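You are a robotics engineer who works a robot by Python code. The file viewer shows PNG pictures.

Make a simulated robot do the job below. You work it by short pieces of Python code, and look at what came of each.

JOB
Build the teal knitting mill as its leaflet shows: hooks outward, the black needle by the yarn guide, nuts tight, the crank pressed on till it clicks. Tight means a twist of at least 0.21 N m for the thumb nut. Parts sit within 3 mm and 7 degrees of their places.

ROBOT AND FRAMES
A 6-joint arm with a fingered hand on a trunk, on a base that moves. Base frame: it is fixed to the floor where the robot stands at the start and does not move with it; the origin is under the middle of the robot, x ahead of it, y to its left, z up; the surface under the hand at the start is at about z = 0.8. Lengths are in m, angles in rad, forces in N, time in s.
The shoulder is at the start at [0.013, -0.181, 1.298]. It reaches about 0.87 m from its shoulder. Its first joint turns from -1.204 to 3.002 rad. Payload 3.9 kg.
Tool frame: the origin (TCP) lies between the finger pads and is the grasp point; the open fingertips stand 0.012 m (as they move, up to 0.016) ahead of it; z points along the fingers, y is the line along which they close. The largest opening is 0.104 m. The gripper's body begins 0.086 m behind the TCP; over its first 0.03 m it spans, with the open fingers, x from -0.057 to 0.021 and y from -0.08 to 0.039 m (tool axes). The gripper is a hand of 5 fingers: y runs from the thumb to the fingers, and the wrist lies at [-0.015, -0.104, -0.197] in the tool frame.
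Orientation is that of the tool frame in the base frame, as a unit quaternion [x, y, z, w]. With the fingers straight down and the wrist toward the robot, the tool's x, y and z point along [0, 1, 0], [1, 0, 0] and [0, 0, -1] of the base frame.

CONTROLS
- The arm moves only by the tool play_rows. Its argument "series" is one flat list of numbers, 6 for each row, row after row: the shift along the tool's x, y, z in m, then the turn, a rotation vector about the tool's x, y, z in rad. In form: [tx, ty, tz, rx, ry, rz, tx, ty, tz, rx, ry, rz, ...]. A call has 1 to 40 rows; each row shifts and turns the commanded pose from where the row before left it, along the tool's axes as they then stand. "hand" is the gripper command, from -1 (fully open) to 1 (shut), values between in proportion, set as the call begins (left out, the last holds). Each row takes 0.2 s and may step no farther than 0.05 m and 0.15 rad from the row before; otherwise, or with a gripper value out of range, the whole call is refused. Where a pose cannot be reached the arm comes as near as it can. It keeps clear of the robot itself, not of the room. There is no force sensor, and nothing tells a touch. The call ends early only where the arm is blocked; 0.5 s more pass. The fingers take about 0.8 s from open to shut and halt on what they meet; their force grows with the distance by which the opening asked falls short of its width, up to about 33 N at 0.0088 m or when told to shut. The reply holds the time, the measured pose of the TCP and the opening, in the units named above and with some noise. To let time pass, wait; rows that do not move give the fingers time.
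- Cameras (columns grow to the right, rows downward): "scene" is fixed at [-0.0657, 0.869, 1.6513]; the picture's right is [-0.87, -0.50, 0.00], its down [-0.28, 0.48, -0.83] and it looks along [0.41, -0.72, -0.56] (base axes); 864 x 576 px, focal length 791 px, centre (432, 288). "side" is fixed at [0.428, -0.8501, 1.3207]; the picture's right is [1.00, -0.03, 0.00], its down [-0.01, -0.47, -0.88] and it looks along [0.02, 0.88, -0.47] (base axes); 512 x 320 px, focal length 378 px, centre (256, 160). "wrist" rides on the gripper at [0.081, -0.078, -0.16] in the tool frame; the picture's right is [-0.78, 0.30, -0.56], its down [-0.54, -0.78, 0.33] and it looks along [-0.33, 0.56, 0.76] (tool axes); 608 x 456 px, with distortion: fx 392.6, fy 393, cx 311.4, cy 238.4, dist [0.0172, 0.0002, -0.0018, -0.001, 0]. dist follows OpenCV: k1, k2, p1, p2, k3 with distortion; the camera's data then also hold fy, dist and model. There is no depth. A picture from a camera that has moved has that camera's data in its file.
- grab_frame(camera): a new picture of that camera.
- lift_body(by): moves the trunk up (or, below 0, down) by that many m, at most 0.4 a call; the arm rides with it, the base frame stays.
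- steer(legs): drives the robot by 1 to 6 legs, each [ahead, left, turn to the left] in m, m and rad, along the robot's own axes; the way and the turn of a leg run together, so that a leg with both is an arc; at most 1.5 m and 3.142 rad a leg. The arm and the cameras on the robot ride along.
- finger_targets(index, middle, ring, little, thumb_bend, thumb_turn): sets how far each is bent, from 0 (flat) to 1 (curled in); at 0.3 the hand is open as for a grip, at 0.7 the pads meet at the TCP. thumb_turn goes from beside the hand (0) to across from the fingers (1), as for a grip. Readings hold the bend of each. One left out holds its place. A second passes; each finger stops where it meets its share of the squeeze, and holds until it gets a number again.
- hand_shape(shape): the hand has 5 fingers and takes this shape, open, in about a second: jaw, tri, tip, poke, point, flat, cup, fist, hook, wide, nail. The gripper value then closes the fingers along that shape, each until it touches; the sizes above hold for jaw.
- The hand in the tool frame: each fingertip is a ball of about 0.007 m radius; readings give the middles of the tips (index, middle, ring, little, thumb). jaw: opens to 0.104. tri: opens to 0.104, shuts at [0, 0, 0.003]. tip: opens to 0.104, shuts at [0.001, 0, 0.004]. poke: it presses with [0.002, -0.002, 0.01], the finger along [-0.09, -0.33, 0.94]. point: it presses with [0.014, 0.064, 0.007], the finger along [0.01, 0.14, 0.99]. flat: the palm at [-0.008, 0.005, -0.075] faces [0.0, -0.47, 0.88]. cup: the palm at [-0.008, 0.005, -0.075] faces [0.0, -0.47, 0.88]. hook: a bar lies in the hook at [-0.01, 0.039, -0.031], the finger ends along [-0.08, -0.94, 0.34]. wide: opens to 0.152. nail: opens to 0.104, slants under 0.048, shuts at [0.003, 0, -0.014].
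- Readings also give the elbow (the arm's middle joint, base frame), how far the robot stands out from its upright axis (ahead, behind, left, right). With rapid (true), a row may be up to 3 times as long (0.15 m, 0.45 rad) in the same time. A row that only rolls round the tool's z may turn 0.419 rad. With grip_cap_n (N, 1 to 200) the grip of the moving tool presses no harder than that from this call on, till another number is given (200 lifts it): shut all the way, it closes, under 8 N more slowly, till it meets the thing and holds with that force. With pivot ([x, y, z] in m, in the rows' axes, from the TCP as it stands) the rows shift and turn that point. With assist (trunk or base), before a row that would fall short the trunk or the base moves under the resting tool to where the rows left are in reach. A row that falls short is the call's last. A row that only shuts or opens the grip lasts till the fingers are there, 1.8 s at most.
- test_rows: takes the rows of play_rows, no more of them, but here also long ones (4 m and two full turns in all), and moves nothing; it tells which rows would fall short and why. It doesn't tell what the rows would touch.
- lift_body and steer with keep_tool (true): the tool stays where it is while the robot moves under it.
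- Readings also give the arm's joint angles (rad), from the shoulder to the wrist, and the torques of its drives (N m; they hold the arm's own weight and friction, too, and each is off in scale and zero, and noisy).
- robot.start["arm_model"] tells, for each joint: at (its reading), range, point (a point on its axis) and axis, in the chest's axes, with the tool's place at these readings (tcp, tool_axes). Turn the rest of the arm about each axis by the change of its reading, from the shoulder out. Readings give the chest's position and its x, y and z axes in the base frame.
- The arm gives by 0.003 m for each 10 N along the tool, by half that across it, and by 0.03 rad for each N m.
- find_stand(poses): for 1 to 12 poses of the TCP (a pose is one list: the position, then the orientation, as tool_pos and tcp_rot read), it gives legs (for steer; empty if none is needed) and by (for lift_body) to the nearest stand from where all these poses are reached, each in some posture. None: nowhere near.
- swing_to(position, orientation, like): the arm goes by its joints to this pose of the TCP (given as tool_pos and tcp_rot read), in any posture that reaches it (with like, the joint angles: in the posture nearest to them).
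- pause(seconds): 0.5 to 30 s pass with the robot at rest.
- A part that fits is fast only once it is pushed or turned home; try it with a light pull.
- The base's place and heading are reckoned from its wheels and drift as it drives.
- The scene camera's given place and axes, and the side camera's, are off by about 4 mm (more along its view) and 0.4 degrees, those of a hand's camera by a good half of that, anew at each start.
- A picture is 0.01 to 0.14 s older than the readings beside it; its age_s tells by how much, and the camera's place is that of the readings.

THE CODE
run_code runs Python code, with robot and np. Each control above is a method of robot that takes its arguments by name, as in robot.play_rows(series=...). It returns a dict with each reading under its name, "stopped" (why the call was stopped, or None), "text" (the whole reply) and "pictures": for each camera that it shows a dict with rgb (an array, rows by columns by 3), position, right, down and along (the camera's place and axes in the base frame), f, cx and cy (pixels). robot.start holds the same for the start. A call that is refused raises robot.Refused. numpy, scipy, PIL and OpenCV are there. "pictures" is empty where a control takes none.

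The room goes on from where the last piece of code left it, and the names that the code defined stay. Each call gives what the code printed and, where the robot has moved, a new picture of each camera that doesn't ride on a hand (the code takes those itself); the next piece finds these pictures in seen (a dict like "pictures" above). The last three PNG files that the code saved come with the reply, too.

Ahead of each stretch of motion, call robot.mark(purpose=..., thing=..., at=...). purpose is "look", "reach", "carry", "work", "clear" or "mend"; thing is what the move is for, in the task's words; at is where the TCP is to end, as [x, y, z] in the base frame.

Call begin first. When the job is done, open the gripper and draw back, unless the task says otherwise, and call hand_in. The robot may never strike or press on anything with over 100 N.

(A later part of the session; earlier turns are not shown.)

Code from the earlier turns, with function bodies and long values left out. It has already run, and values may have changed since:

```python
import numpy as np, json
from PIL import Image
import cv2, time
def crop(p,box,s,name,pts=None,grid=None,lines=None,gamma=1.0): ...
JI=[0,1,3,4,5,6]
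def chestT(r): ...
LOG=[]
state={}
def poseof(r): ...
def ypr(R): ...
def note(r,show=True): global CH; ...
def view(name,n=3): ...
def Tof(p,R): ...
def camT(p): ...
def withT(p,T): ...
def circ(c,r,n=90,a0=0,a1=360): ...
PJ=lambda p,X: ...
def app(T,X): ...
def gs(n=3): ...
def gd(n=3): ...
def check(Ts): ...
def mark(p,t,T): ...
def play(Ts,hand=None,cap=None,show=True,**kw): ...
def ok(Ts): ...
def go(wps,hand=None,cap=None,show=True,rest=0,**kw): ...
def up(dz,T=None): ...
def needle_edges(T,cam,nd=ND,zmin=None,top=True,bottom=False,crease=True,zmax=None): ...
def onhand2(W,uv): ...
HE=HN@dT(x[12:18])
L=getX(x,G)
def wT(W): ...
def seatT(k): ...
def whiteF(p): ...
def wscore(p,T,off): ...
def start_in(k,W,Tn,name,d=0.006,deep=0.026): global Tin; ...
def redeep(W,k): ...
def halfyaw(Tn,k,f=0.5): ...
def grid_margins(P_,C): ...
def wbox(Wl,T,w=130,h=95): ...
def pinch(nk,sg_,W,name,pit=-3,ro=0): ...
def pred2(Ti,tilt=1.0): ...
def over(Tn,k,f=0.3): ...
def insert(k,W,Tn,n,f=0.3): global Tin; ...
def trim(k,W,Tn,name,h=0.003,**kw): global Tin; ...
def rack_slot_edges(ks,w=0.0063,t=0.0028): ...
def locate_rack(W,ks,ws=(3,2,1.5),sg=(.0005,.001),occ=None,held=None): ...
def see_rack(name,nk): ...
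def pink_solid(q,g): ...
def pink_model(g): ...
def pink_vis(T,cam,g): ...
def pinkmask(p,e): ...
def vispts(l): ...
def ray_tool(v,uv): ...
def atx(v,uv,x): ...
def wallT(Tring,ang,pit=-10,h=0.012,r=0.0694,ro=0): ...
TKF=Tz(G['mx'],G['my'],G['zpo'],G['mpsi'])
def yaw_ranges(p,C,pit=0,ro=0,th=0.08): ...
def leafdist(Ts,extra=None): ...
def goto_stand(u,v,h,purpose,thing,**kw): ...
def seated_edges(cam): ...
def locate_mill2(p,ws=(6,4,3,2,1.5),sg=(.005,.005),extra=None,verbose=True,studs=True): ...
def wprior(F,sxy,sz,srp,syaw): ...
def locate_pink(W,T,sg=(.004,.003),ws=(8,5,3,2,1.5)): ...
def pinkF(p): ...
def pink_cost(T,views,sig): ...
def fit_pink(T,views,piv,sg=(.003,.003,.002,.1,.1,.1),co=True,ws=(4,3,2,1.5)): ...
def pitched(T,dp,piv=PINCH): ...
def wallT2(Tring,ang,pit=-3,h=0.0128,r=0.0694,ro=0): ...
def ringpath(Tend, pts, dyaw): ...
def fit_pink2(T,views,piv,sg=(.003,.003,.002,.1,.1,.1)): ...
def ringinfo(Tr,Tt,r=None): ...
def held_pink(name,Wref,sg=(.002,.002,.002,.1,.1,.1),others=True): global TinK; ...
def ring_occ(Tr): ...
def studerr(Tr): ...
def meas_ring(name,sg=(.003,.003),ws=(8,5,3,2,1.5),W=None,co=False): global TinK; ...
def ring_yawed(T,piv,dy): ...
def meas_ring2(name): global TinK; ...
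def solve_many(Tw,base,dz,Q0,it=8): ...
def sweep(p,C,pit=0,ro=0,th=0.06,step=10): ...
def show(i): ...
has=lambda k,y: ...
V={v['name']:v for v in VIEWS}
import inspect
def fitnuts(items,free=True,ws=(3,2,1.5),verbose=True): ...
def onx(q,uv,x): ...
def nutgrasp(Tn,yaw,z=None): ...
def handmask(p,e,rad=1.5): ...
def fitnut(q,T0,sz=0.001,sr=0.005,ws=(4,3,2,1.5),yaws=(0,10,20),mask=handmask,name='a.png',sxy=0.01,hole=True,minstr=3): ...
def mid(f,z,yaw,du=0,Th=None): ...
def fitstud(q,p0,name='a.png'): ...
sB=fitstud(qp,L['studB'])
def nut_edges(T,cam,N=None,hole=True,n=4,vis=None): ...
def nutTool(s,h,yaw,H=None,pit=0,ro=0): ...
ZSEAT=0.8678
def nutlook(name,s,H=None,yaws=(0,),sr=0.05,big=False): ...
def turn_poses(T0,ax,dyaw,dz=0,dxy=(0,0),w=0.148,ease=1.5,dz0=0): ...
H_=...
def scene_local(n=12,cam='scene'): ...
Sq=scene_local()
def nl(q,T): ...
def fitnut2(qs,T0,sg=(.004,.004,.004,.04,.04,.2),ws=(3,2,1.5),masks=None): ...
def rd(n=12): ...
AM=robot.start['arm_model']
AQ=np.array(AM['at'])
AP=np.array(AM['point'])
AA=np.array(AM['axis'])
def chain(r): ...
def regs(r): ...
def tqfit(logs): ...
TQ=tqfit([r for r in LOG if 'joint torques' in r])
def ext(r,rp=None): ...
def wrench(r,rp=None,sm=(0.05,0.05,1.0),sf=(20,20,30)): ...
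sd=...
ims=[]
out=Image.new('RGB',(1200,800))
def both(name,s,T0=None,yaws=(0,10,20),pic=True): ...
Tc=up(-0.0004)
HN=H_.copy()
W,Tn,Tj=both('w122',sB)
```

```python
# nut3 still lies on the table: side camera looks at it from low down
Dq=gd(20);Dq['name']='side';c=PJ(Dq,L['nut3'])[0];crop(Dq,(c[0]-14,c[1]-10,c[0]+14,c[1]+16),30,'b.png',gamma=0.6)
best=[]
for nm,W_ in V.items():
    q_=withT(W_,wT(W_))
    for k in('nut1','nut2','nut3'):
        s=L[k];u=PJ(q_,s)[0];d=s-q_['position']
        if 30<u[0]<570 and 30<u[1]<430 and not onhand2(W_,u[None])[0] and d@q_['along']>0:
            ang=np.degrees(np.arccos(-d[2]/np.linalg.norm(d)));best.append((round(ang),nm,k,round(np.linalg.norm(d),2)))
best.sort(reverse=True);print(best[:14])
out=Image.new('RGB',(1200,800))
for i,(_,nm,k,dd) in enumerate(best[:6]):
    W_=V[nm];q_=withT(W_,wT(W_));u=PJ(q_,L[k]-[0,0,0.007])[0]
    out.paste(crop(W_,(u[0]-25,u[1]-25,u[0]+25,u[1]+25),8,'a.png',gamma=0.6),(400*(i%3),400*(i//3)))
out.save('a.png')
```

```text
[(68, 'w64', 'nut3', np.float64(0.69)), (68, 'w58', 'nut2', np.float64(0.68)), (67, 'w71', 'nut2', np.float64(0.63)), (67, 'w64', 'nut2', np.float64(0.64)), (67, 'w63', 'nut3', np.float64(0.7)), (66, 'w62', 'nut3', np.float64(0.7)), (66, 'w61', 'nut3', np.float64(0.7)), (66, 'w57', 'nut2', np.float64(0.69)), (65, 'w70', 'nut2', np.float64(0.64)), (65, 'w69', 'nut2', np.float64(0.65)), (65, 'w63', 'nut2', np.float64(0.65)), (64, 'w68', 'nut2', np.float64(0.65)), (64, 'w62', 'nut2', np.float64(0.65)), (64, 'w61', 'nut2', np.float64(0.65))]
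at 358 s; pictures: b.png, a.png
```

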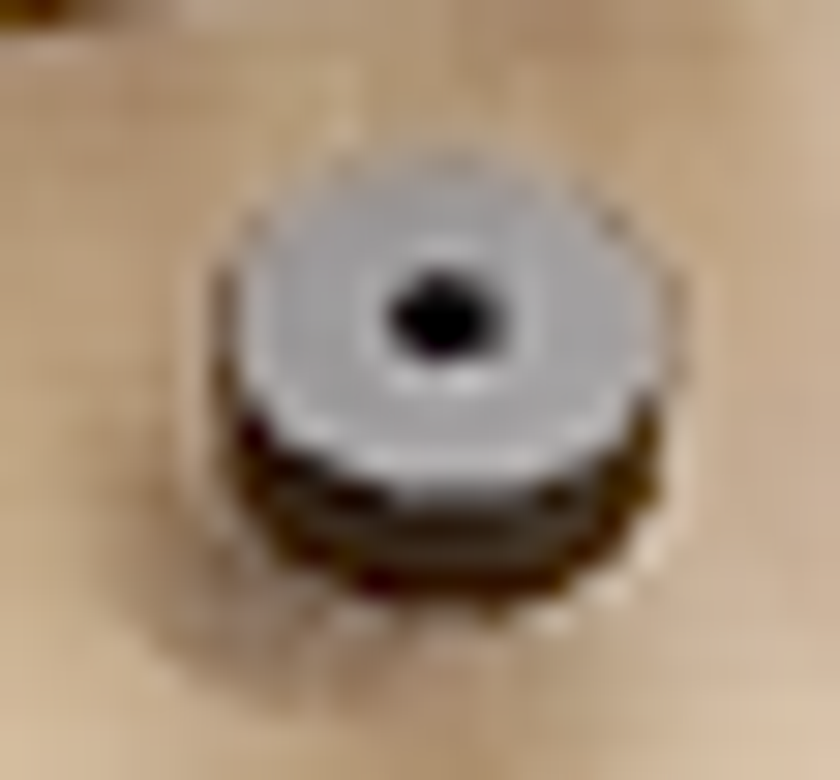

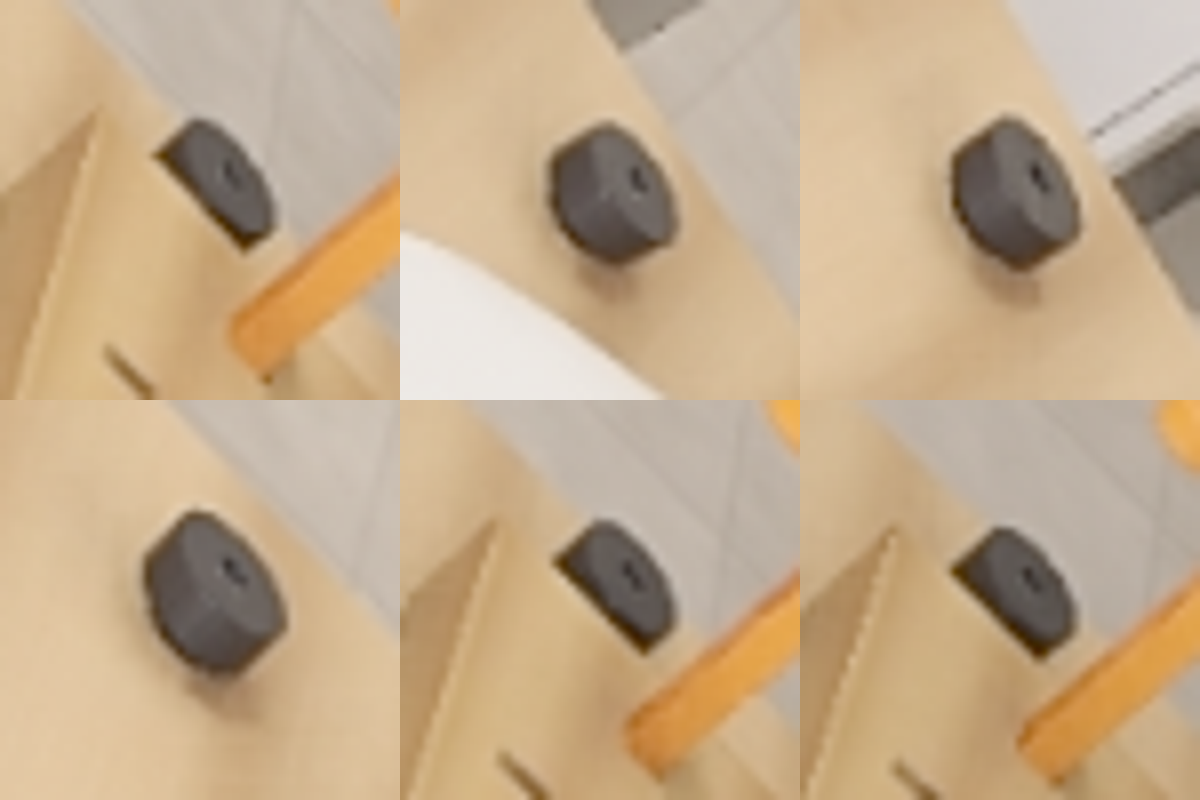

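```python
NUT=dict(R=0.01397,H=0.0098,rh=0.0034);HB=0.003
W=V['w122'];H_=np.linalg.inv(W['Tt'])@Tj
H_=fitnut(withT(W,HE),H_,sz=0.002,yaws=(0,),sr=0.05,name=None,ws=(3,2,1.5));print(H_[:3,3],((W['Tt']@H_)[:3,3]-np.r_[sB[:2],ZSEAT])*1000)
HN=H_.copy()
Tc=up(-0.0005);Tc[:2,3]+=(0.0009,0.0004)
mark('carry','thumb nut',Tc);go([Tc],v=0.0005,ease=1,rest=1)
W,Tn,Tj=both('w123',sB,yaws=(0,))
```

```text
nut fit 26.1 ('w122', 41, 0.1) sd [ 0.15  0.51  0.66 32.02 25.74 35.64]
[ 0.00345789 -0.0003341   0.00657393] [-1.36722211 -0.31107647 15.31939753]
t 359.7 stop None p [0.3394 0.2391 0.887 ] ypr [44.36 -0.09 -0.21] w 0.0181 q [0.401, 0.072, 0.0, 1.543, 0.035, -1.286, 0.047]
  err(tool axes) mm [-0.3 -0.6 -0.4] deg [-0.12 -0.18 -0.24]
  pink locate [('w123', 46, 0.1)] [ 0.8  0.4  0.3 -0.2  0.1  0.9]
  nut fit 26.0 ('w123', 43, 0.11) sd [ 0.14  0.46  0.58 28.46 24.93 34.8 ]
   scene [('scene', 270, 0.21)] [-0.8  0.   2.   2. ]
  fit [('w123', 43, 0.08), ('scene', 40, 0.22)]
  sd [ 0.13  0.27  0.33 23.17 21.78 34.97]
  wrist only [-0.2 -0.1 11.7] joint [ 0.2 -0.  11.1] tilt [ 0.7 -0.1] in tool [ 0.0039 -0.0004  0.0072] [ 0.0037 -0.0001  0.0078]
  tool [0.3407 0.2363 0.8866] [44.25 -0.15 -0.19] tips [[0.0097, 0.0168, 0.004], [-0.0089, 0.0129, 0.0047], [0.0007, -0.0183, 0.0031]]
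  F [ 0.5  0.3 -0.3] Mz -0.0
at 360 s; pictures: scene, side, a.png
```

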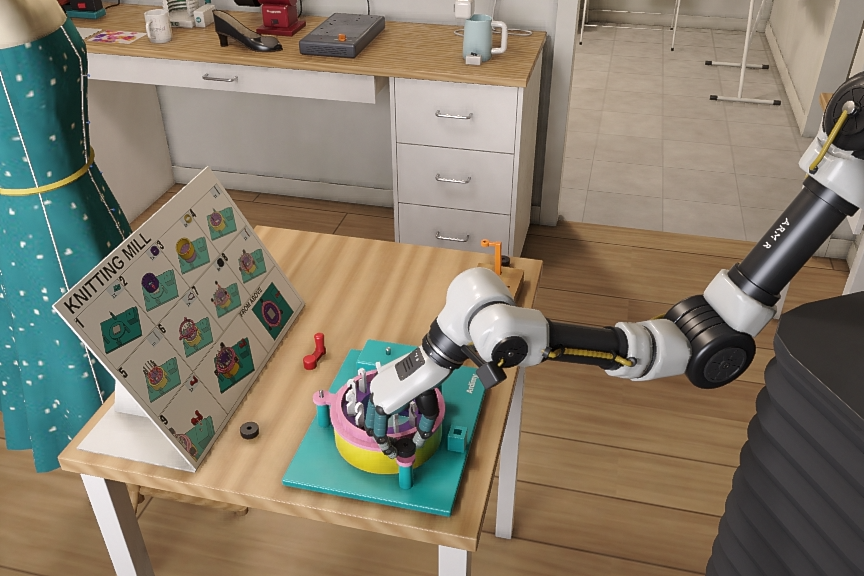

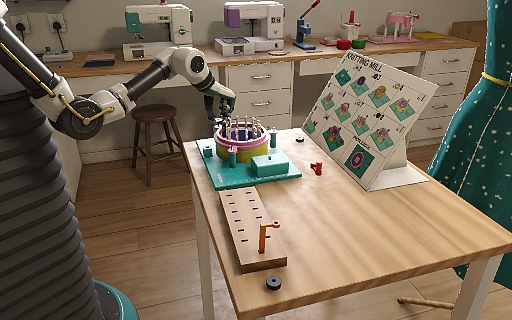

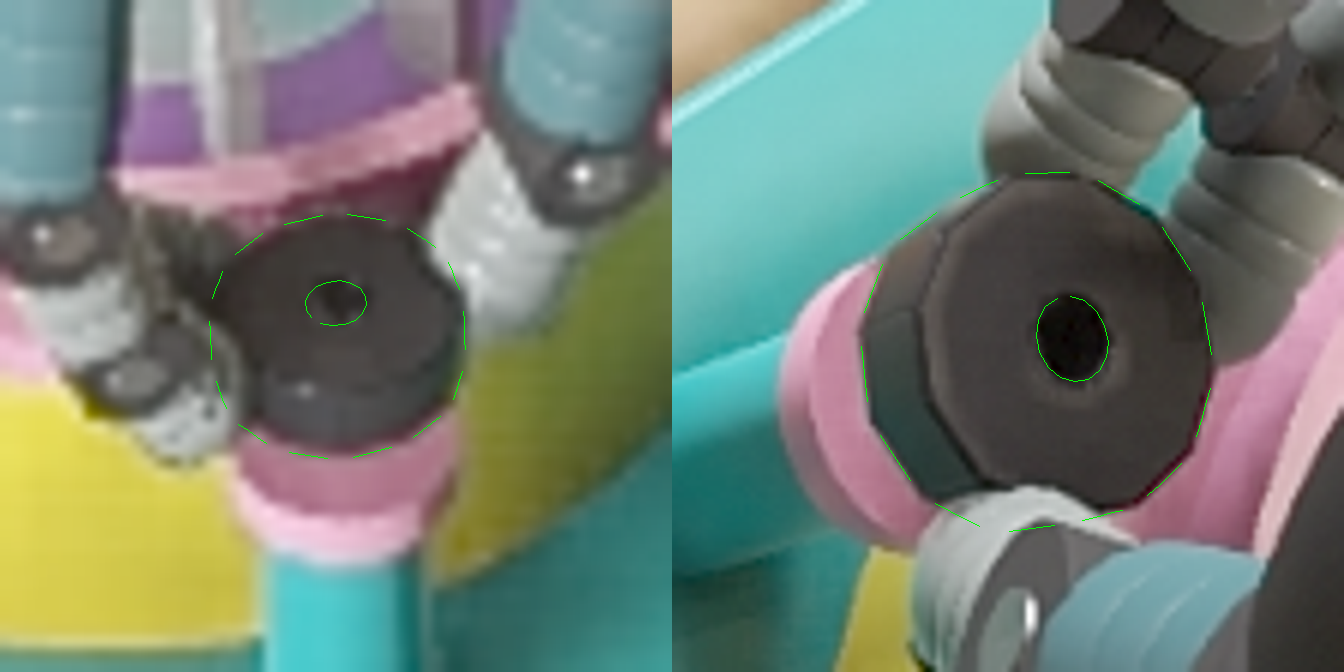

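```python
HN=np.linalg.inv(W['Tt'])@Tj
Tc=up(-0.0055)
mark('carry','thumb nut',Tc);go([Tc],v=0.0015,ease=1,rest=1)
W,Tn,Tj=both('w124',sB,yaws=(0,))
```

```text
t 361.1 stop None p [0.3394 0.2394 0.8822] ypr [44.36 -0.24 -0.27] w 0.0191 q [0.398, 0.07, 0.0, 1.532, 0.033, -1.272, 0.047]
  err(tool axes) mm [-0.1 -0.4 -1.1] deg [-0.27 -0.24 -0.24]
  pink locate [('w124', 42, 0.08)] [ 0.9  0.8  0.1 -0.1  0.2  0.8]
  nut fit 26.8 ('w124', 43, 0.1) sd [ 0.14  0.46  0.57 27.18 26.42 36.19]
   scene [('scene', 252, 0.23)] [-0.7  0.   1.8  1.7]
  fit [('w124', 42, 0.11), ('scene', 42, 0.26)]
  sd [ 0.14  0.29  0.36 22.44 22.92 34.38]
  wrist only [0.9 0.  6.7] joint [0.5 0.1 7.2] tilt [ 1.6 -0.3] in tool [0.0033 0.0002 0.0073] [ 0.0037 -0.      0.0067]
  tool [0.3409 0.2364 0.8818] [44.26 -0.22 -0.23] tips [[0.0097, 0.0168, 0.004], [-0.0089, 0.0126, 0.003], [-0.0006, -0.0181, 0.0034]]
  F [ 1.1 -1.2  2. ] Mz 0.04
at 361 s; pictures: scene, side, a.png
```

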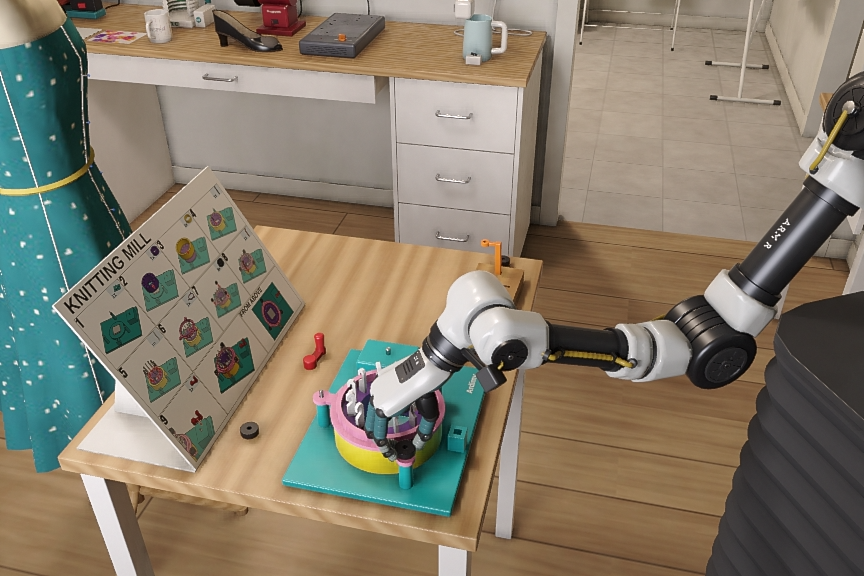

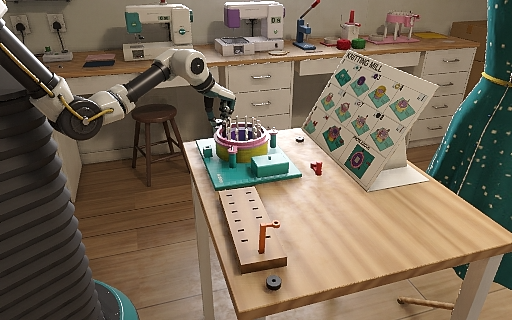

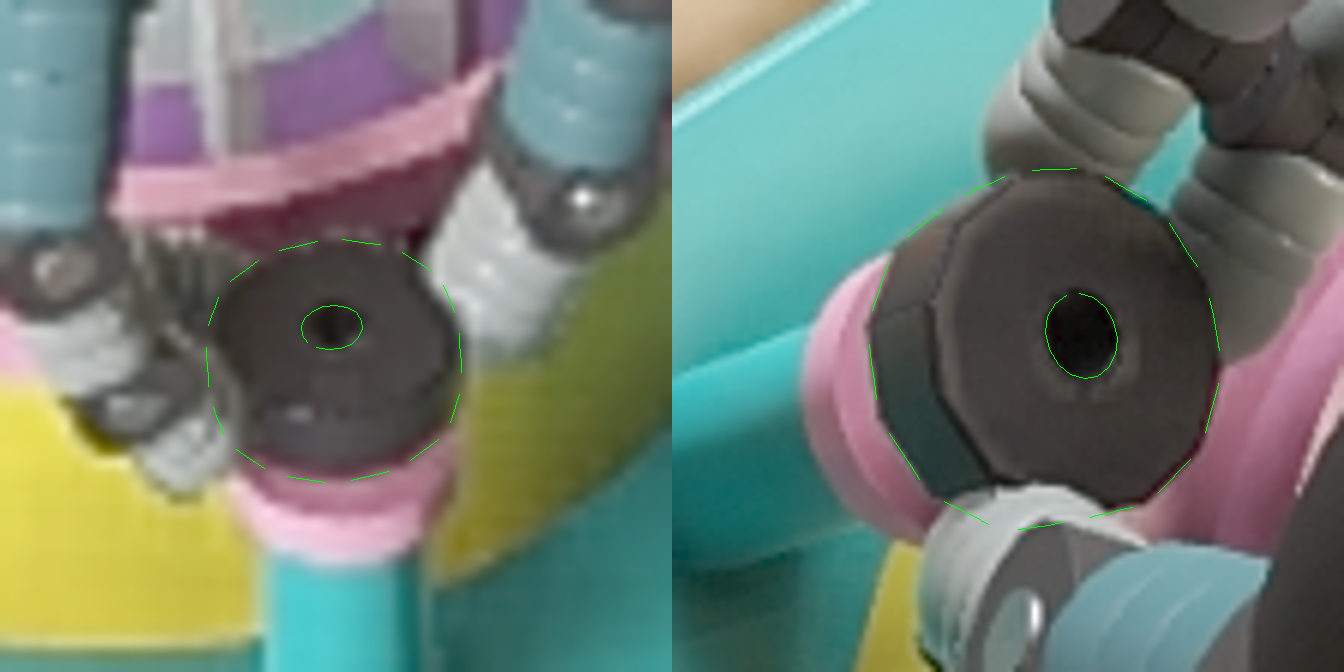

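```python
HN=np.linalg.inv(W['Tt'])@Tj
Ts=turn_poses(state['cmd'],(0.0035,0.0001,0.007),-76,dz=-0.001,dxy=(-0.0003,0),dz0=-0.0012,w=0.14);bad=ok(Ts);print(len(Ts),bad,check(Ts))
# ring finger knuckle height, from the last hand and scene pictures
crop(W,(340,230,440,330),7,'b.png',grid=10,gamma=0.6)
S=gs(8);c=PJ(S,app(W['Tt'],np.array([-0.028,0.022,-0.038])))[0];crop(S,(c[0]-40,c[1]-40,c[0]+50,c[1]+50),9,'c.png',grid=10,gamma=0.7,pts=[c])
qh=withT(W,HE)
print([onx(qh,(398,275),x).round(4) for x in(-0.018,-0.02,-0.022)])
```

```text
11 None (np.float64(0.0), np.float64(0.26), np.float64(0.15), array([ 0.62, -0.14,  0.  ,  1.03, -0.75, -1.56,  1.43]))
[array([-0.018 ,  0.0211, -0.0429]), array([-0.02  ,  0.0231, -0.0405]), array([-0.022 ,  0.025 , -0.0381])]
at 361 s; pictures: scene, side, b.png, c.png
```

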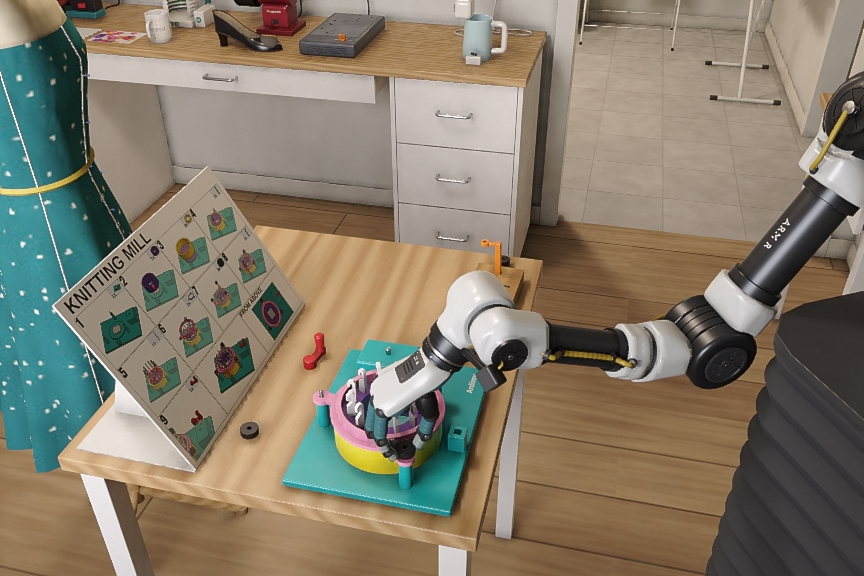

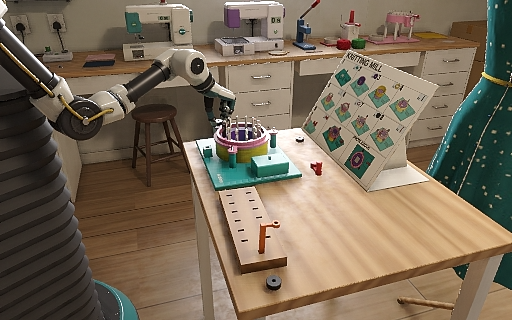

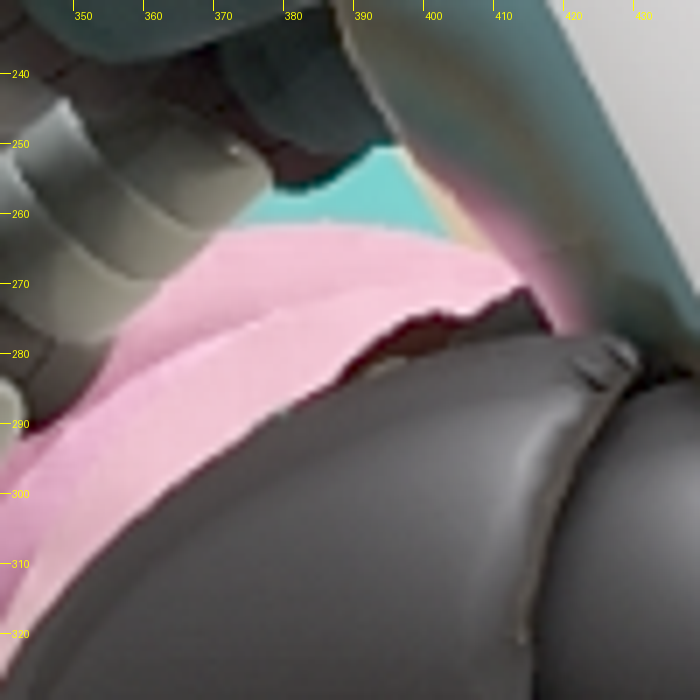

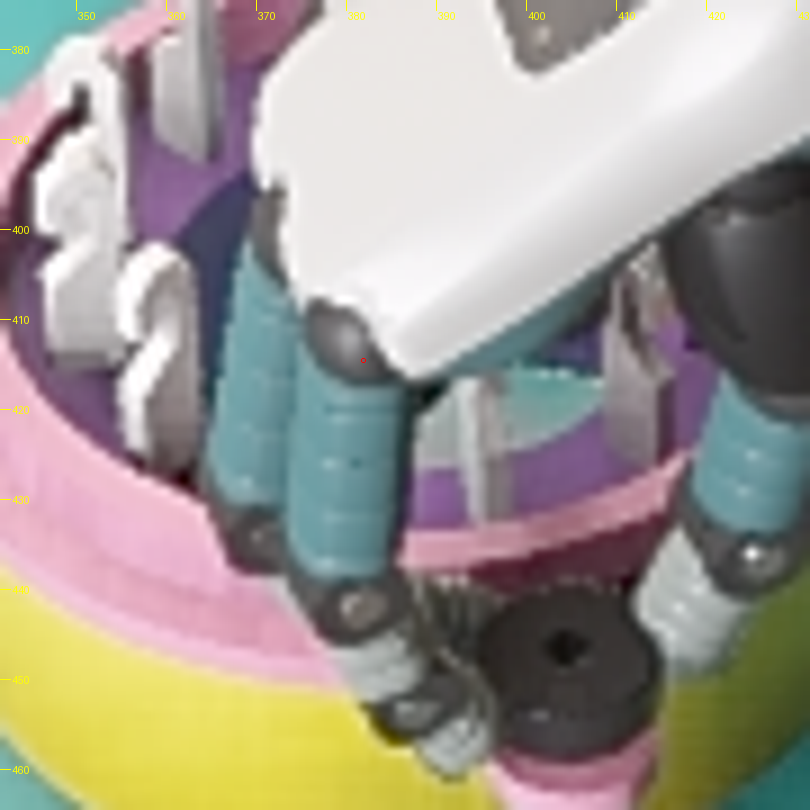

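```python
mark('work','thumb nut',Ts[-1]);play(Ts+[Ts[-1]])
W,Tn,Tj=both('w125',sB,yaws=(0,10,20))
crop(W,(0,0,608,456),2,'b.png',gamma=0.7)
```

```text
t 363.7 stop None p [0.3354 0.2393 0.8821] ypr [-30.92  -0.34  -0.33] w 0.0196 q [0.614, -0.145, 0.0, 1.054, -0.768, -1.567, 1.403]
  err(tool axes) mm [ 0.1  0.4 -3.2] deg [-0.38 -0.29 -0.96]
  pink locate [('w125', 208, 0.13)] [ 1.4 -1.2  0.2 -0.4 -0.5  0.7]
  nut fit 28.2 ('w125', 42, 0.07) sd [ 0.21  0.46  0.57 28.91 23.66 35.88]
   scene [('scene', 259, 0.19)] [-0.5  0.1  1.4  0.4]
  fit [('w125', 43, 0.09), ('scene', 46, 0.26)]
  sd [ 0.15  0.4   0.48 20.75 23.25 34.01]
  wrist only [ 0.1 -0.1  7.4] joint [ 0.  -0.3  7. ] tilt [ 1.1 -1.3] in tool [ 0.0017 -0.0001  0.0067] [ 0.0015 -0.0001  0.0071]
  tool [0.3372 0.2373 0.8819] [-31.01  -0.38  -0.36] tips [[0.009, 0.016, 0.0042], [-0.0075, 0.014, 0.0044], [-0.0033, -0.018, 0.0021]]
  F [ 2.9 -0.5  4.3] Mz 0.74
at 364 s; pictures: scene, side, a.png, b.png
```

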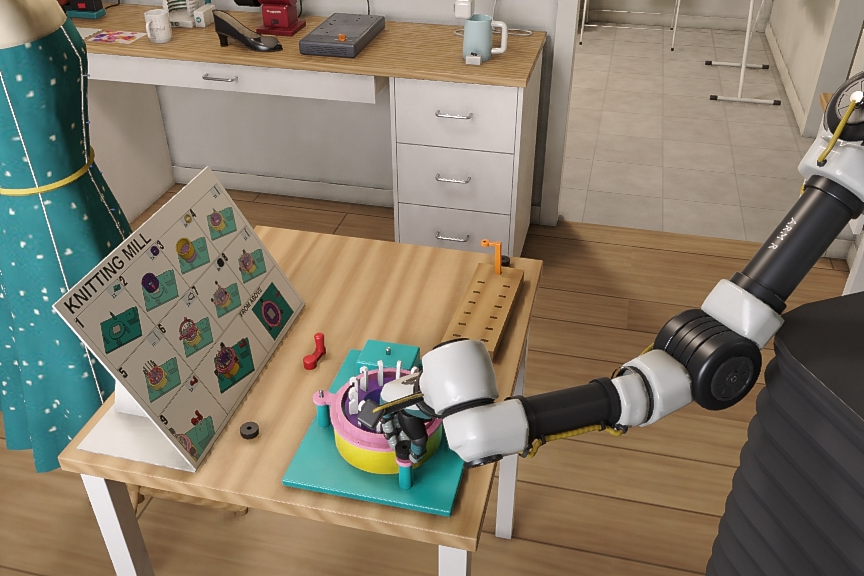

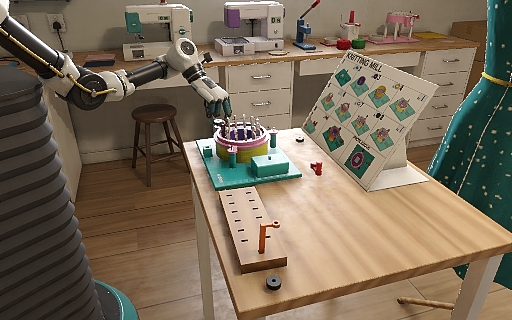

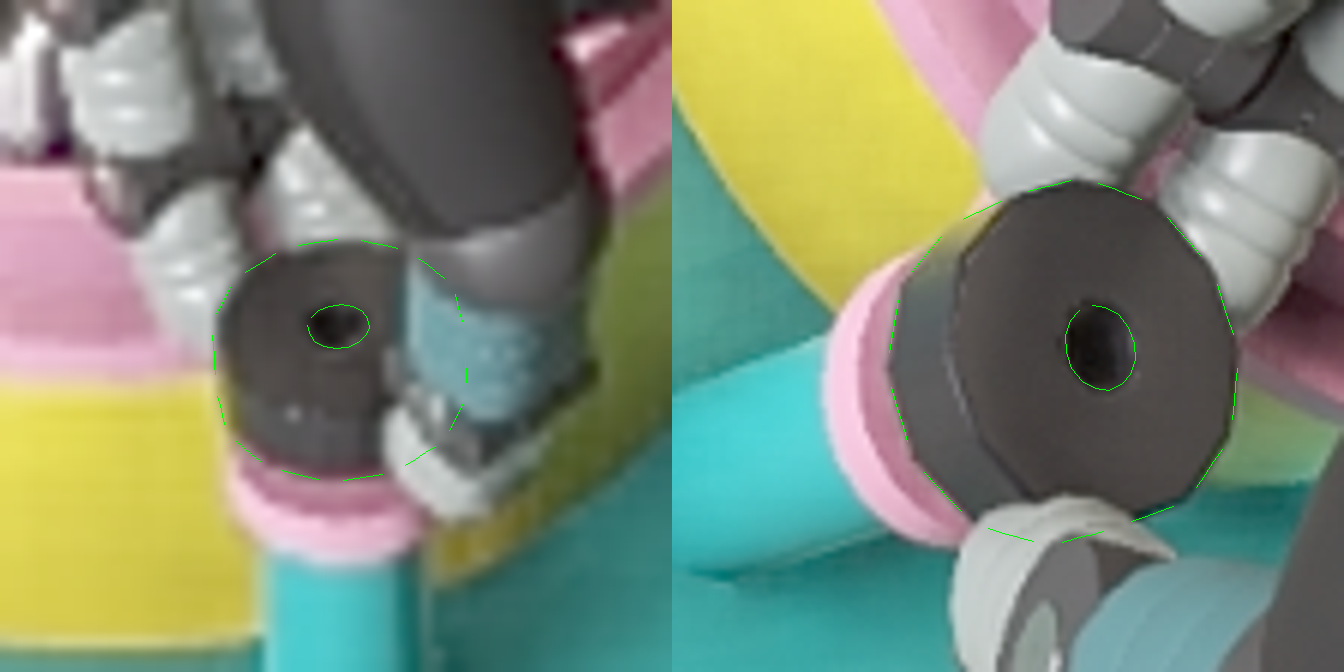

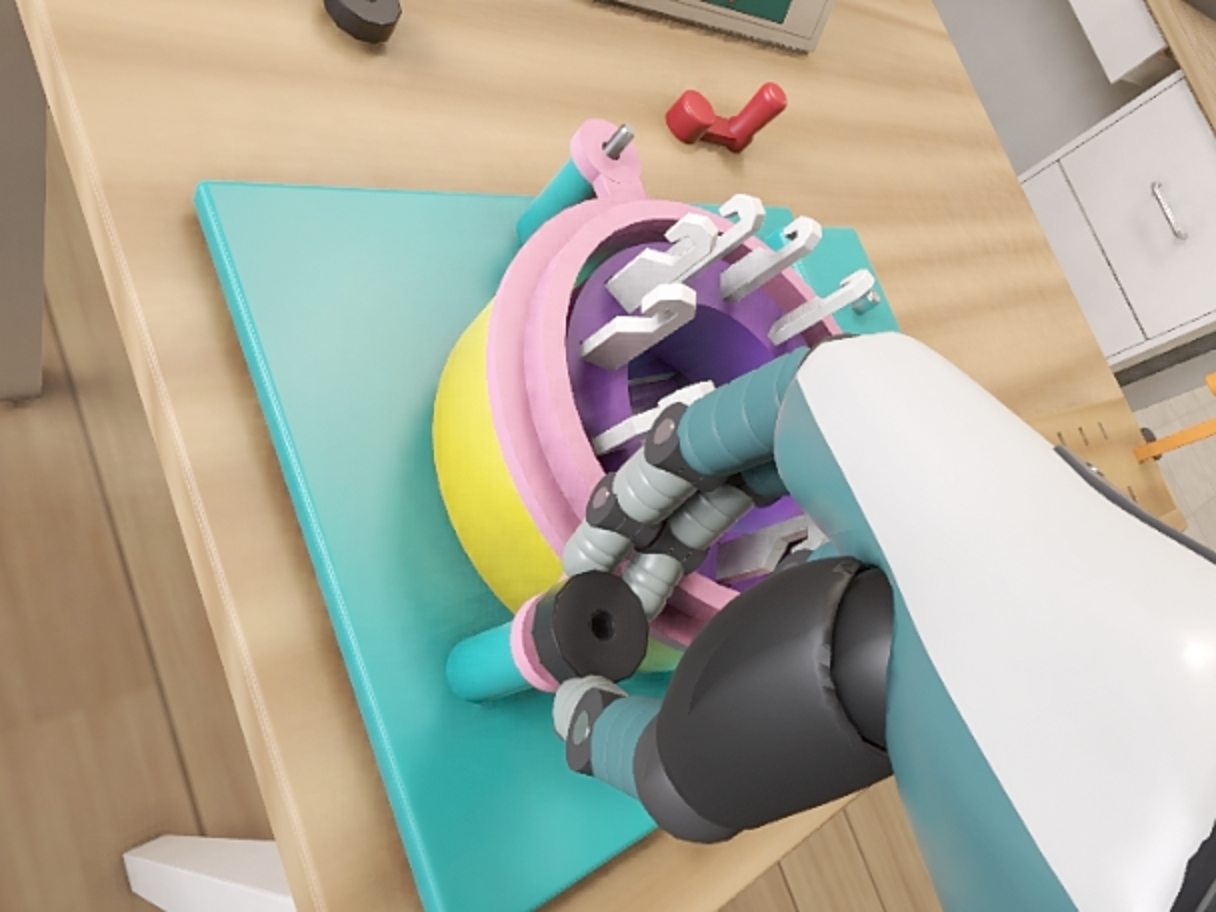

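```python
for i in range(-6,0):
    x,sd,res=wrench(LOG[i],LOG[i-1]);r_,Jm,s=ext(LOG[i],LOG[i-1]);print(LOG[i]['time'],x.round(2),'res',res.round(2),'left',((res+Jm.T@x)/s).round(1))
print(regs(LOG[-1])[1].round(2))
q_=np.array([r['joint angles'] for r in LOG if 'joint angles' in r]);d_=np.abs(q_[:-1]-q_[-1]).max(1);print(np.sort(d_)[:5])
for nm in['w119','w120','w121','w122','w123','w124','w125']:
    H_=fitnut(withT(V[nm],HE),HN,sz=0.002,yaws=(0,10,20),sr=0.05,name=None);print(nm,H_[:3,3].round(4),round(np.degrees(np.arctan2(H_[1,0],H_[0,0]))%30,1))
```

```text
353.8 [-0.49 -1.03  8.61  0.01  0.    0.04] res [-4.36 -1.   -2.09 -0.4   0.35 -0.08] left [-0.  -0.7  0.3 -0.5 -0.   0. ]
356.9 [-1.24 -0.11  3.47  0.01  0.    0.04] res [-0.96 -0.16 -1.48 -0.07 -0.21 -0.02] left [ 1.  -0.8 -0.6 -0.5 -0.2 -0. ]
358.2 [-0.85  0.26  3.27 -0.    0.01 -0.02] res [-1.98  0.06 -1.2  -0.02 -0.26 -0.07] left [-0.6 -0.3  0.3 -0.2  0.1 -0. ]
359.7 [ 0.47  0.29 -0.26  0.    0.01 -0.  ] res [-0.59 -0.44  0.15 -0.05 -0.05 -0.01] left [-0.9 -0.8  0.4 -0.5  0.2 -0. ]
361.1 [ 1.07 -1.25  2.05 -0.01  0.    0.04] res [-1.64 -0.99 -0.6   0.47 -0.15  0.07] left [-1.1  0.3  0.6  0.1  0.2  0. ]
363.7 [ 2.92 -0.49  4.26  0.    0.01  0.74] res [-3.2  -1.62 -1.68  0.92 -0.85  0.48] left [-0.3 -0.5 -0.3 -0.5  0.1  0.1]
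[[ 0.28  0.45  0.12 -0.12  0.13  0.03]
 [ 0.31 -0.47  0.09  0.11  0.17  0.02]
 [ 0.55  0.06  0.32 -0.15  0.03  0.01]
 [ 0.74 -0.56  0.78  0.62  0.59  0.52]
 [-0.68 -0.61 -0.61  0.78 -0.54 -0.32]
 [ 0.   -0.57 -0.12  0.09  0.6  -0.79]]
[0.107 0.107 0.14  0.152 0.156]
  nut fit 28.2 ('w119', 45, 0.09) sd [ 0.19  0.51  0.63 31.9  22.72 35.07]
w119 [ 0.0032 -0.0007  0.007 ] 13.7
  nut fit 25.8 ('w120', 43, 0.1) sd [ 0.19  0.52  0.66 33.01 23.97 35.22]
w120 [ 0.0034 -0.0005  0.0055] 13.0
  nut fit 24.7 ('w121', 40, 0.09) sd [ 0.17  0.53  0.67 32.04 27.58 38.38]
w121 [ 0.0034 -0.0003  0.0067] 11.5
  nut fit 27.2 ('w122', 42, 0.09) sd [ 0.21  0.5   0.63 32.77 23.1  35.02]
w122 [ 0.0035 -0.0003  0.0066] 12.2
  nut fit 27.1 ('w123', 43, 0.11) sd [ 0.14  0.52  0.64 29.17 26.01 35.45]
w123 [ 0.0038 -0.0003  0.0074] 13.0
  nut fit 27.5 ('w124', 42, 0.07) sd [ 0.21  0.5   0.64 30.33 23.82 35.59]
w124 [0.0035 0.     0.0069] 12.8
  nut fit 28.3 ('w125', 42, 0.07) sd [ 0.24  0.52  0.66 29.72 23.66 35.92]
w125 [ 0.0017 -0.0001  0.0067] 2.0
at 364 s; pictures: none, as the robot has not moved
```

```python
print(LOG[-2]['fingertips'],LOG[-2]['bend']);print(LOG[-1]['fingertips'],LOG[-1]['bend'])
for i in range(2):
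    r=note(robot.pause(seconds=0.5));x,sd,res=wrench(r);print(x.round(2),res.round(2),r['fingertips'])
S=gs(8);D=gd(12)
c=PJ(S,sB)[0];crop(S,(c[0]-75,c[1]-85,c[0]+55,c[1]+25),8,'a.png',gamma=0.7)
c=PJ(D,sB)[0];crop(D,(c[0]-25,c[1]-40,c[0]+45,c[1]+15),16,'b.png',gamma=0.7)
W=V['w126']=view('w126');crop(W,(260,170,440,350),6,'c.png',gamma=0.6)
```

```text
[[0.0097, 0.0168, 0.004], [-0.0089, 0.0126, 0.003], [-0.0253, -0.0051, -0.0653], [-0.0362, -0.0062, -0.0713], [-0.0006, -0.0181, 0.0034]] [0.63, 0.66, 1.0, 1.0, 0.62, 1.0]
[[0.009, 0.016, 0.0042], [-0.0075, 0.014, 0.0044], [-0.0253, -0.0051, -0.0653], [-0.0362, -0.0062, -0.0713], [-0.0033, -0.018, 0.0021]] [0.63, 0.64, 1.0, 1.0, 0.62, 1.0]
t 364.2 stop None p [0.3351 0.239  0.8822] ypr [-30.76  -0.43  -0.64] w 0.019 q [0.614, -0.145, 0.0, 1.054, -0.768, -1.569, 1.401]
[ 1.75 -1.07  4.52 -0.01  0.01  0.72] [-3.61 -1.18 -1.04  0.96 -0.58  0.52] [[0.009, 0.016, 0.0042], [-0.0075, 0.014, 0.0044], [-0.0253, -0.0051, -0.0653], [-0.0362, -0.0062, -0.0713], [-0.0023, -0.0182, 0.0026]]
t 364.7 stop None p [0.335  0.239  0.8822] ypr [-30.76  -0.43  -0.64] w 0.0189 q [0.614, -0.145, 0.0, 1.054, -0.768, -1.569, 1.401]
[ 1.49 -1.22  4.89 -0.01  0.    0.76] [-3.17 -1.12 -1.34  1.   -0.56  0.55] [[0.009, 0.016, 0.0042], [-0.0075, 0.014, 0.0044], [-0.0253, -0.0051, -0.0653], [-0.0362, -0.0062, -0.0713], [-0.0023, -0.0182, 0.0026]]
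at 365 s; pictures: scene, side, a.png, b.png, c.png
```

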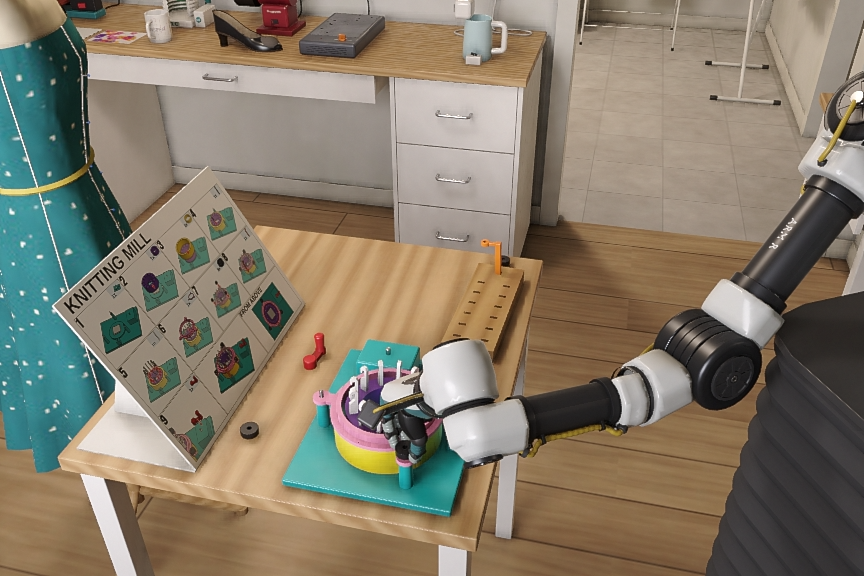

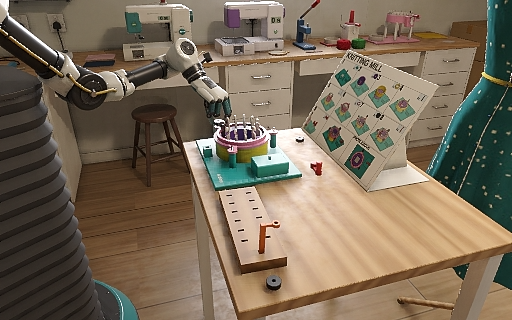

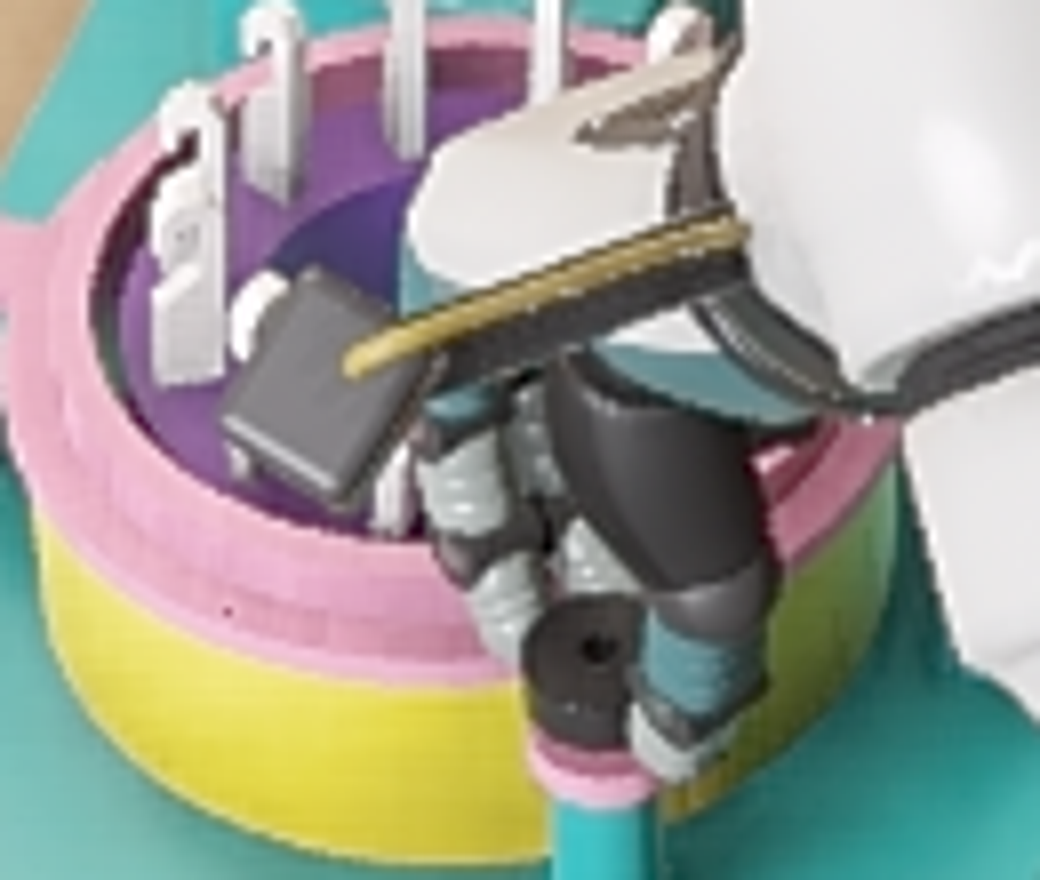

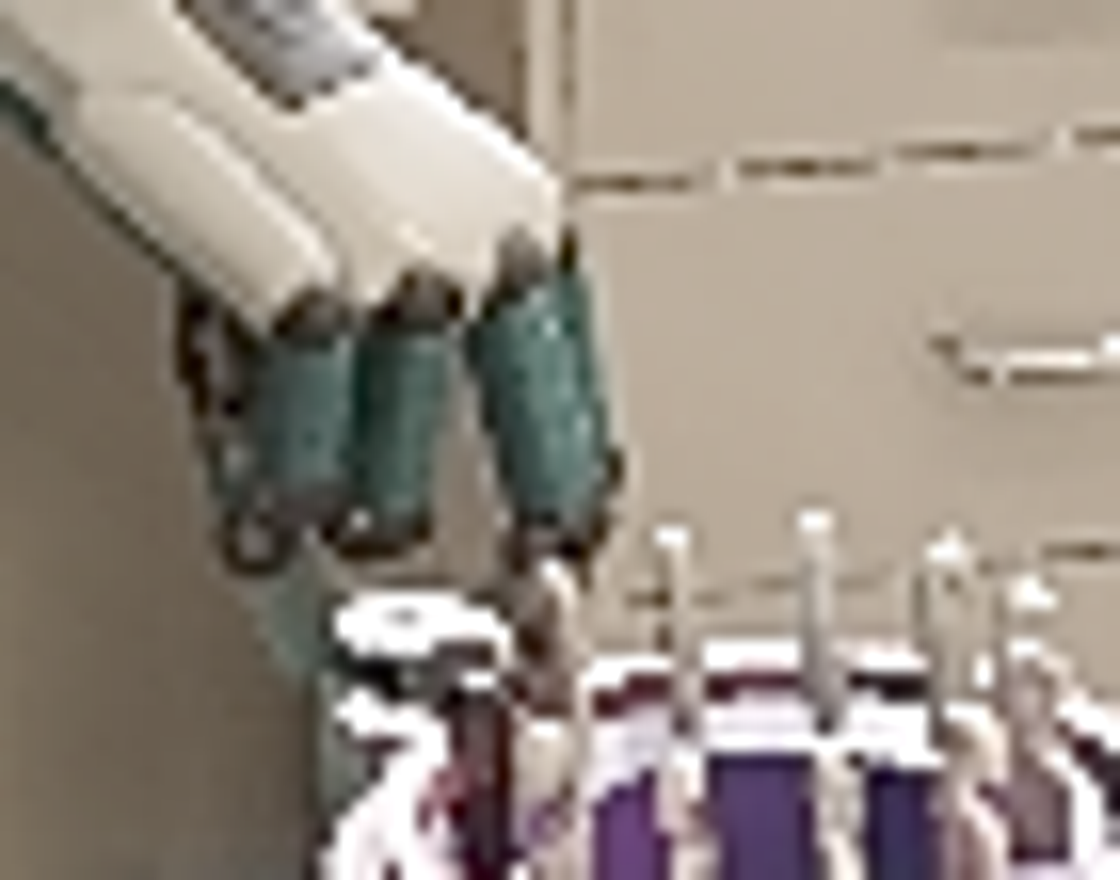

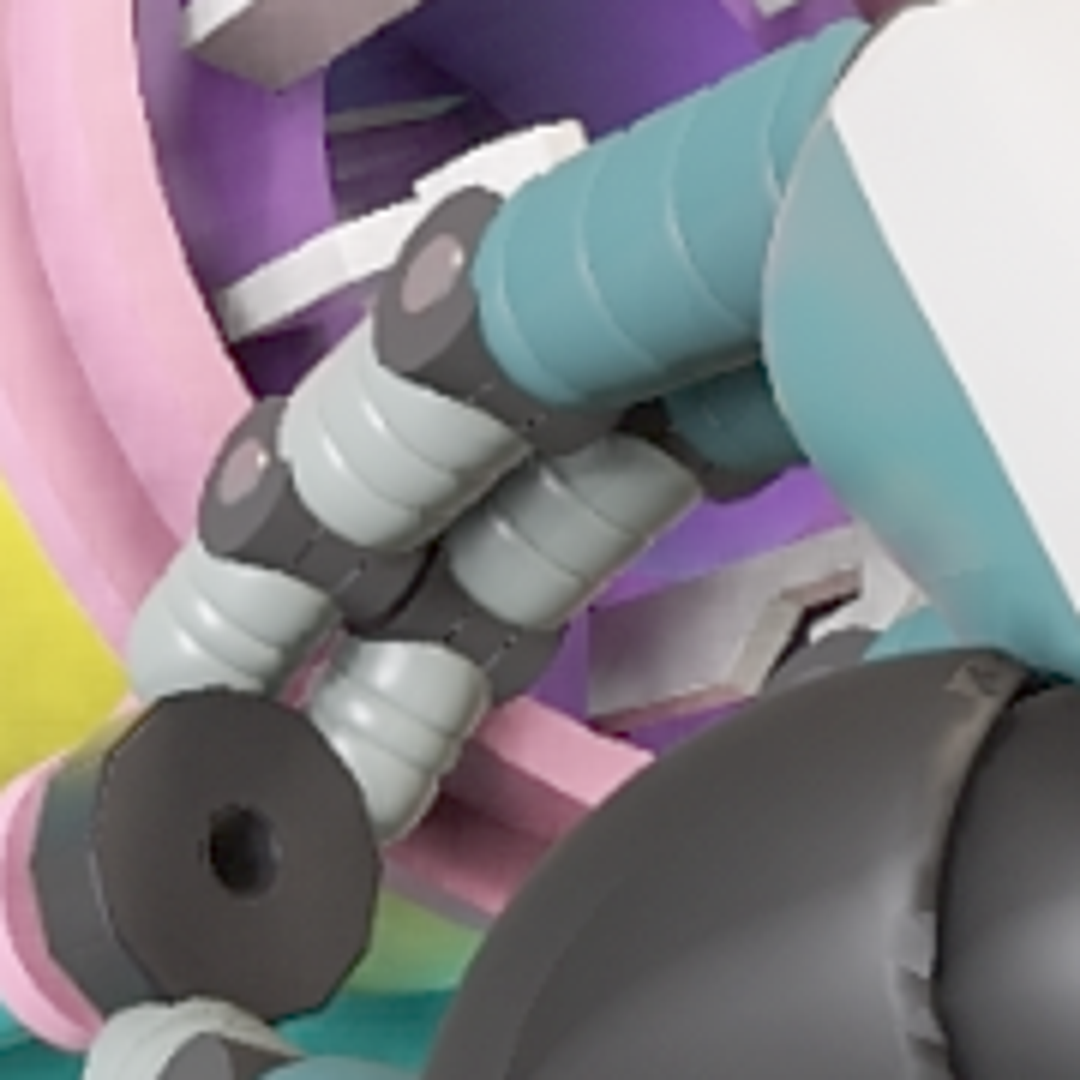

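```python
W=V['w126'];q=locate_mill2(W,ws=(3,2,1.5),sg=(0.002,0.003),extra=ring_occ(TKF));print(W['Tt'][:3,3],ypr(W['Tt'][:3,:3]))
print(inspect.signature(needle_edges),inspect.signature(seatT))
ls=[]
for k in range(12):
    T=seatT(k);e,w_=needle_edges(T,q['position'],zmin=-0.035,crease=False);ls+=[(PJ(q,app(T,a_)),(255,0,0) if k==4 else (0,255,0)) for a_ in e]
crop(W,(260,80,460,320),5,'a.png',lines=ls,gamma=0.7)
X=app(np.linalg.inv(W['Tt'])@seatT(4),np.concatenate(needle_edges(seatT(4),q['position'],zmin=-0.02,crease=False)[0]));print(X.min(0),X.max(0))
# middle PIP from the scene picture at yaw 44 (w124)
T4=V['w124']['Tt'];Sq4=withT(Sq,np.linalg.inv(T4)@camT(Sq))
for nm,uv in[('index PIP',(381.9,441.7)),('middle PIP',(370.2,434.0)),('index DIP',(387,453.6))]:
    print(nm,[onx(Sq4,uv,x).round(4) for x in((0.0175,0.019) if nm[0]=='i' else (-0.003,0.0,0.002))])
qh=withT(W,HE);print('middle PIP underside',[onx(qh,(382,245),x).round(4) for x in(-0.008,-0.011,-0.014)])
```

```text
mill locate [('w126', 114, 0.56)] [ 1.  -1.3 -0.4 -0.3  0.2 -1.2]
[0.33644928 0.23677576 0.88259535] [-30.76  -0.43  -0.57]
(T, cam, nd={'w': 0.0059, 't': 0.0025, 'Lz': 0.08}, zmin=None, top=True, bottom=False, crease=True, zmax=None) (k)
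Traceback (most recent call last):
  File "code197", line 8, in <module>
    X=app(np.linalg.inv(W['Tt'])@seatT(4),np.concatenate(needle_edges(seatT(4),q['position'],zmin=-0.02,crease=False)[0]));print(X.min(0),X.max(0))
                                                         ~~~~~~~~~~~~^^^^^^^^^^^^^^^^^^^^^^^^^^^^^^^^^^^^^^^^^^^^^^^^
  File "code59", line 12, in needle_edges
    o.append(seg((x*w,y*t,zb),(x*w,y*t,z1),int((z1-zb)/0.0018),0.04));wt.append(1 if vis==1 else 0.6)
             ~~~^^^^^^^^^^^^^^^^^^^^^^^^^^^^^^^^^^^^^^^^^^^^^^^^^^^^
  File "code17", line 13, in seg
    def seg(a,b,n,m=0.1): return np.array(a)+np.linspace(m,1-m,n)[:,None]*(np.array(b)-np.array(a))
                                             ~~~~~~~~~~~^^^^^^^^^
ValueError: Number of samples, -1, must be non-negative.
at 365 s; pictures: a.png
```

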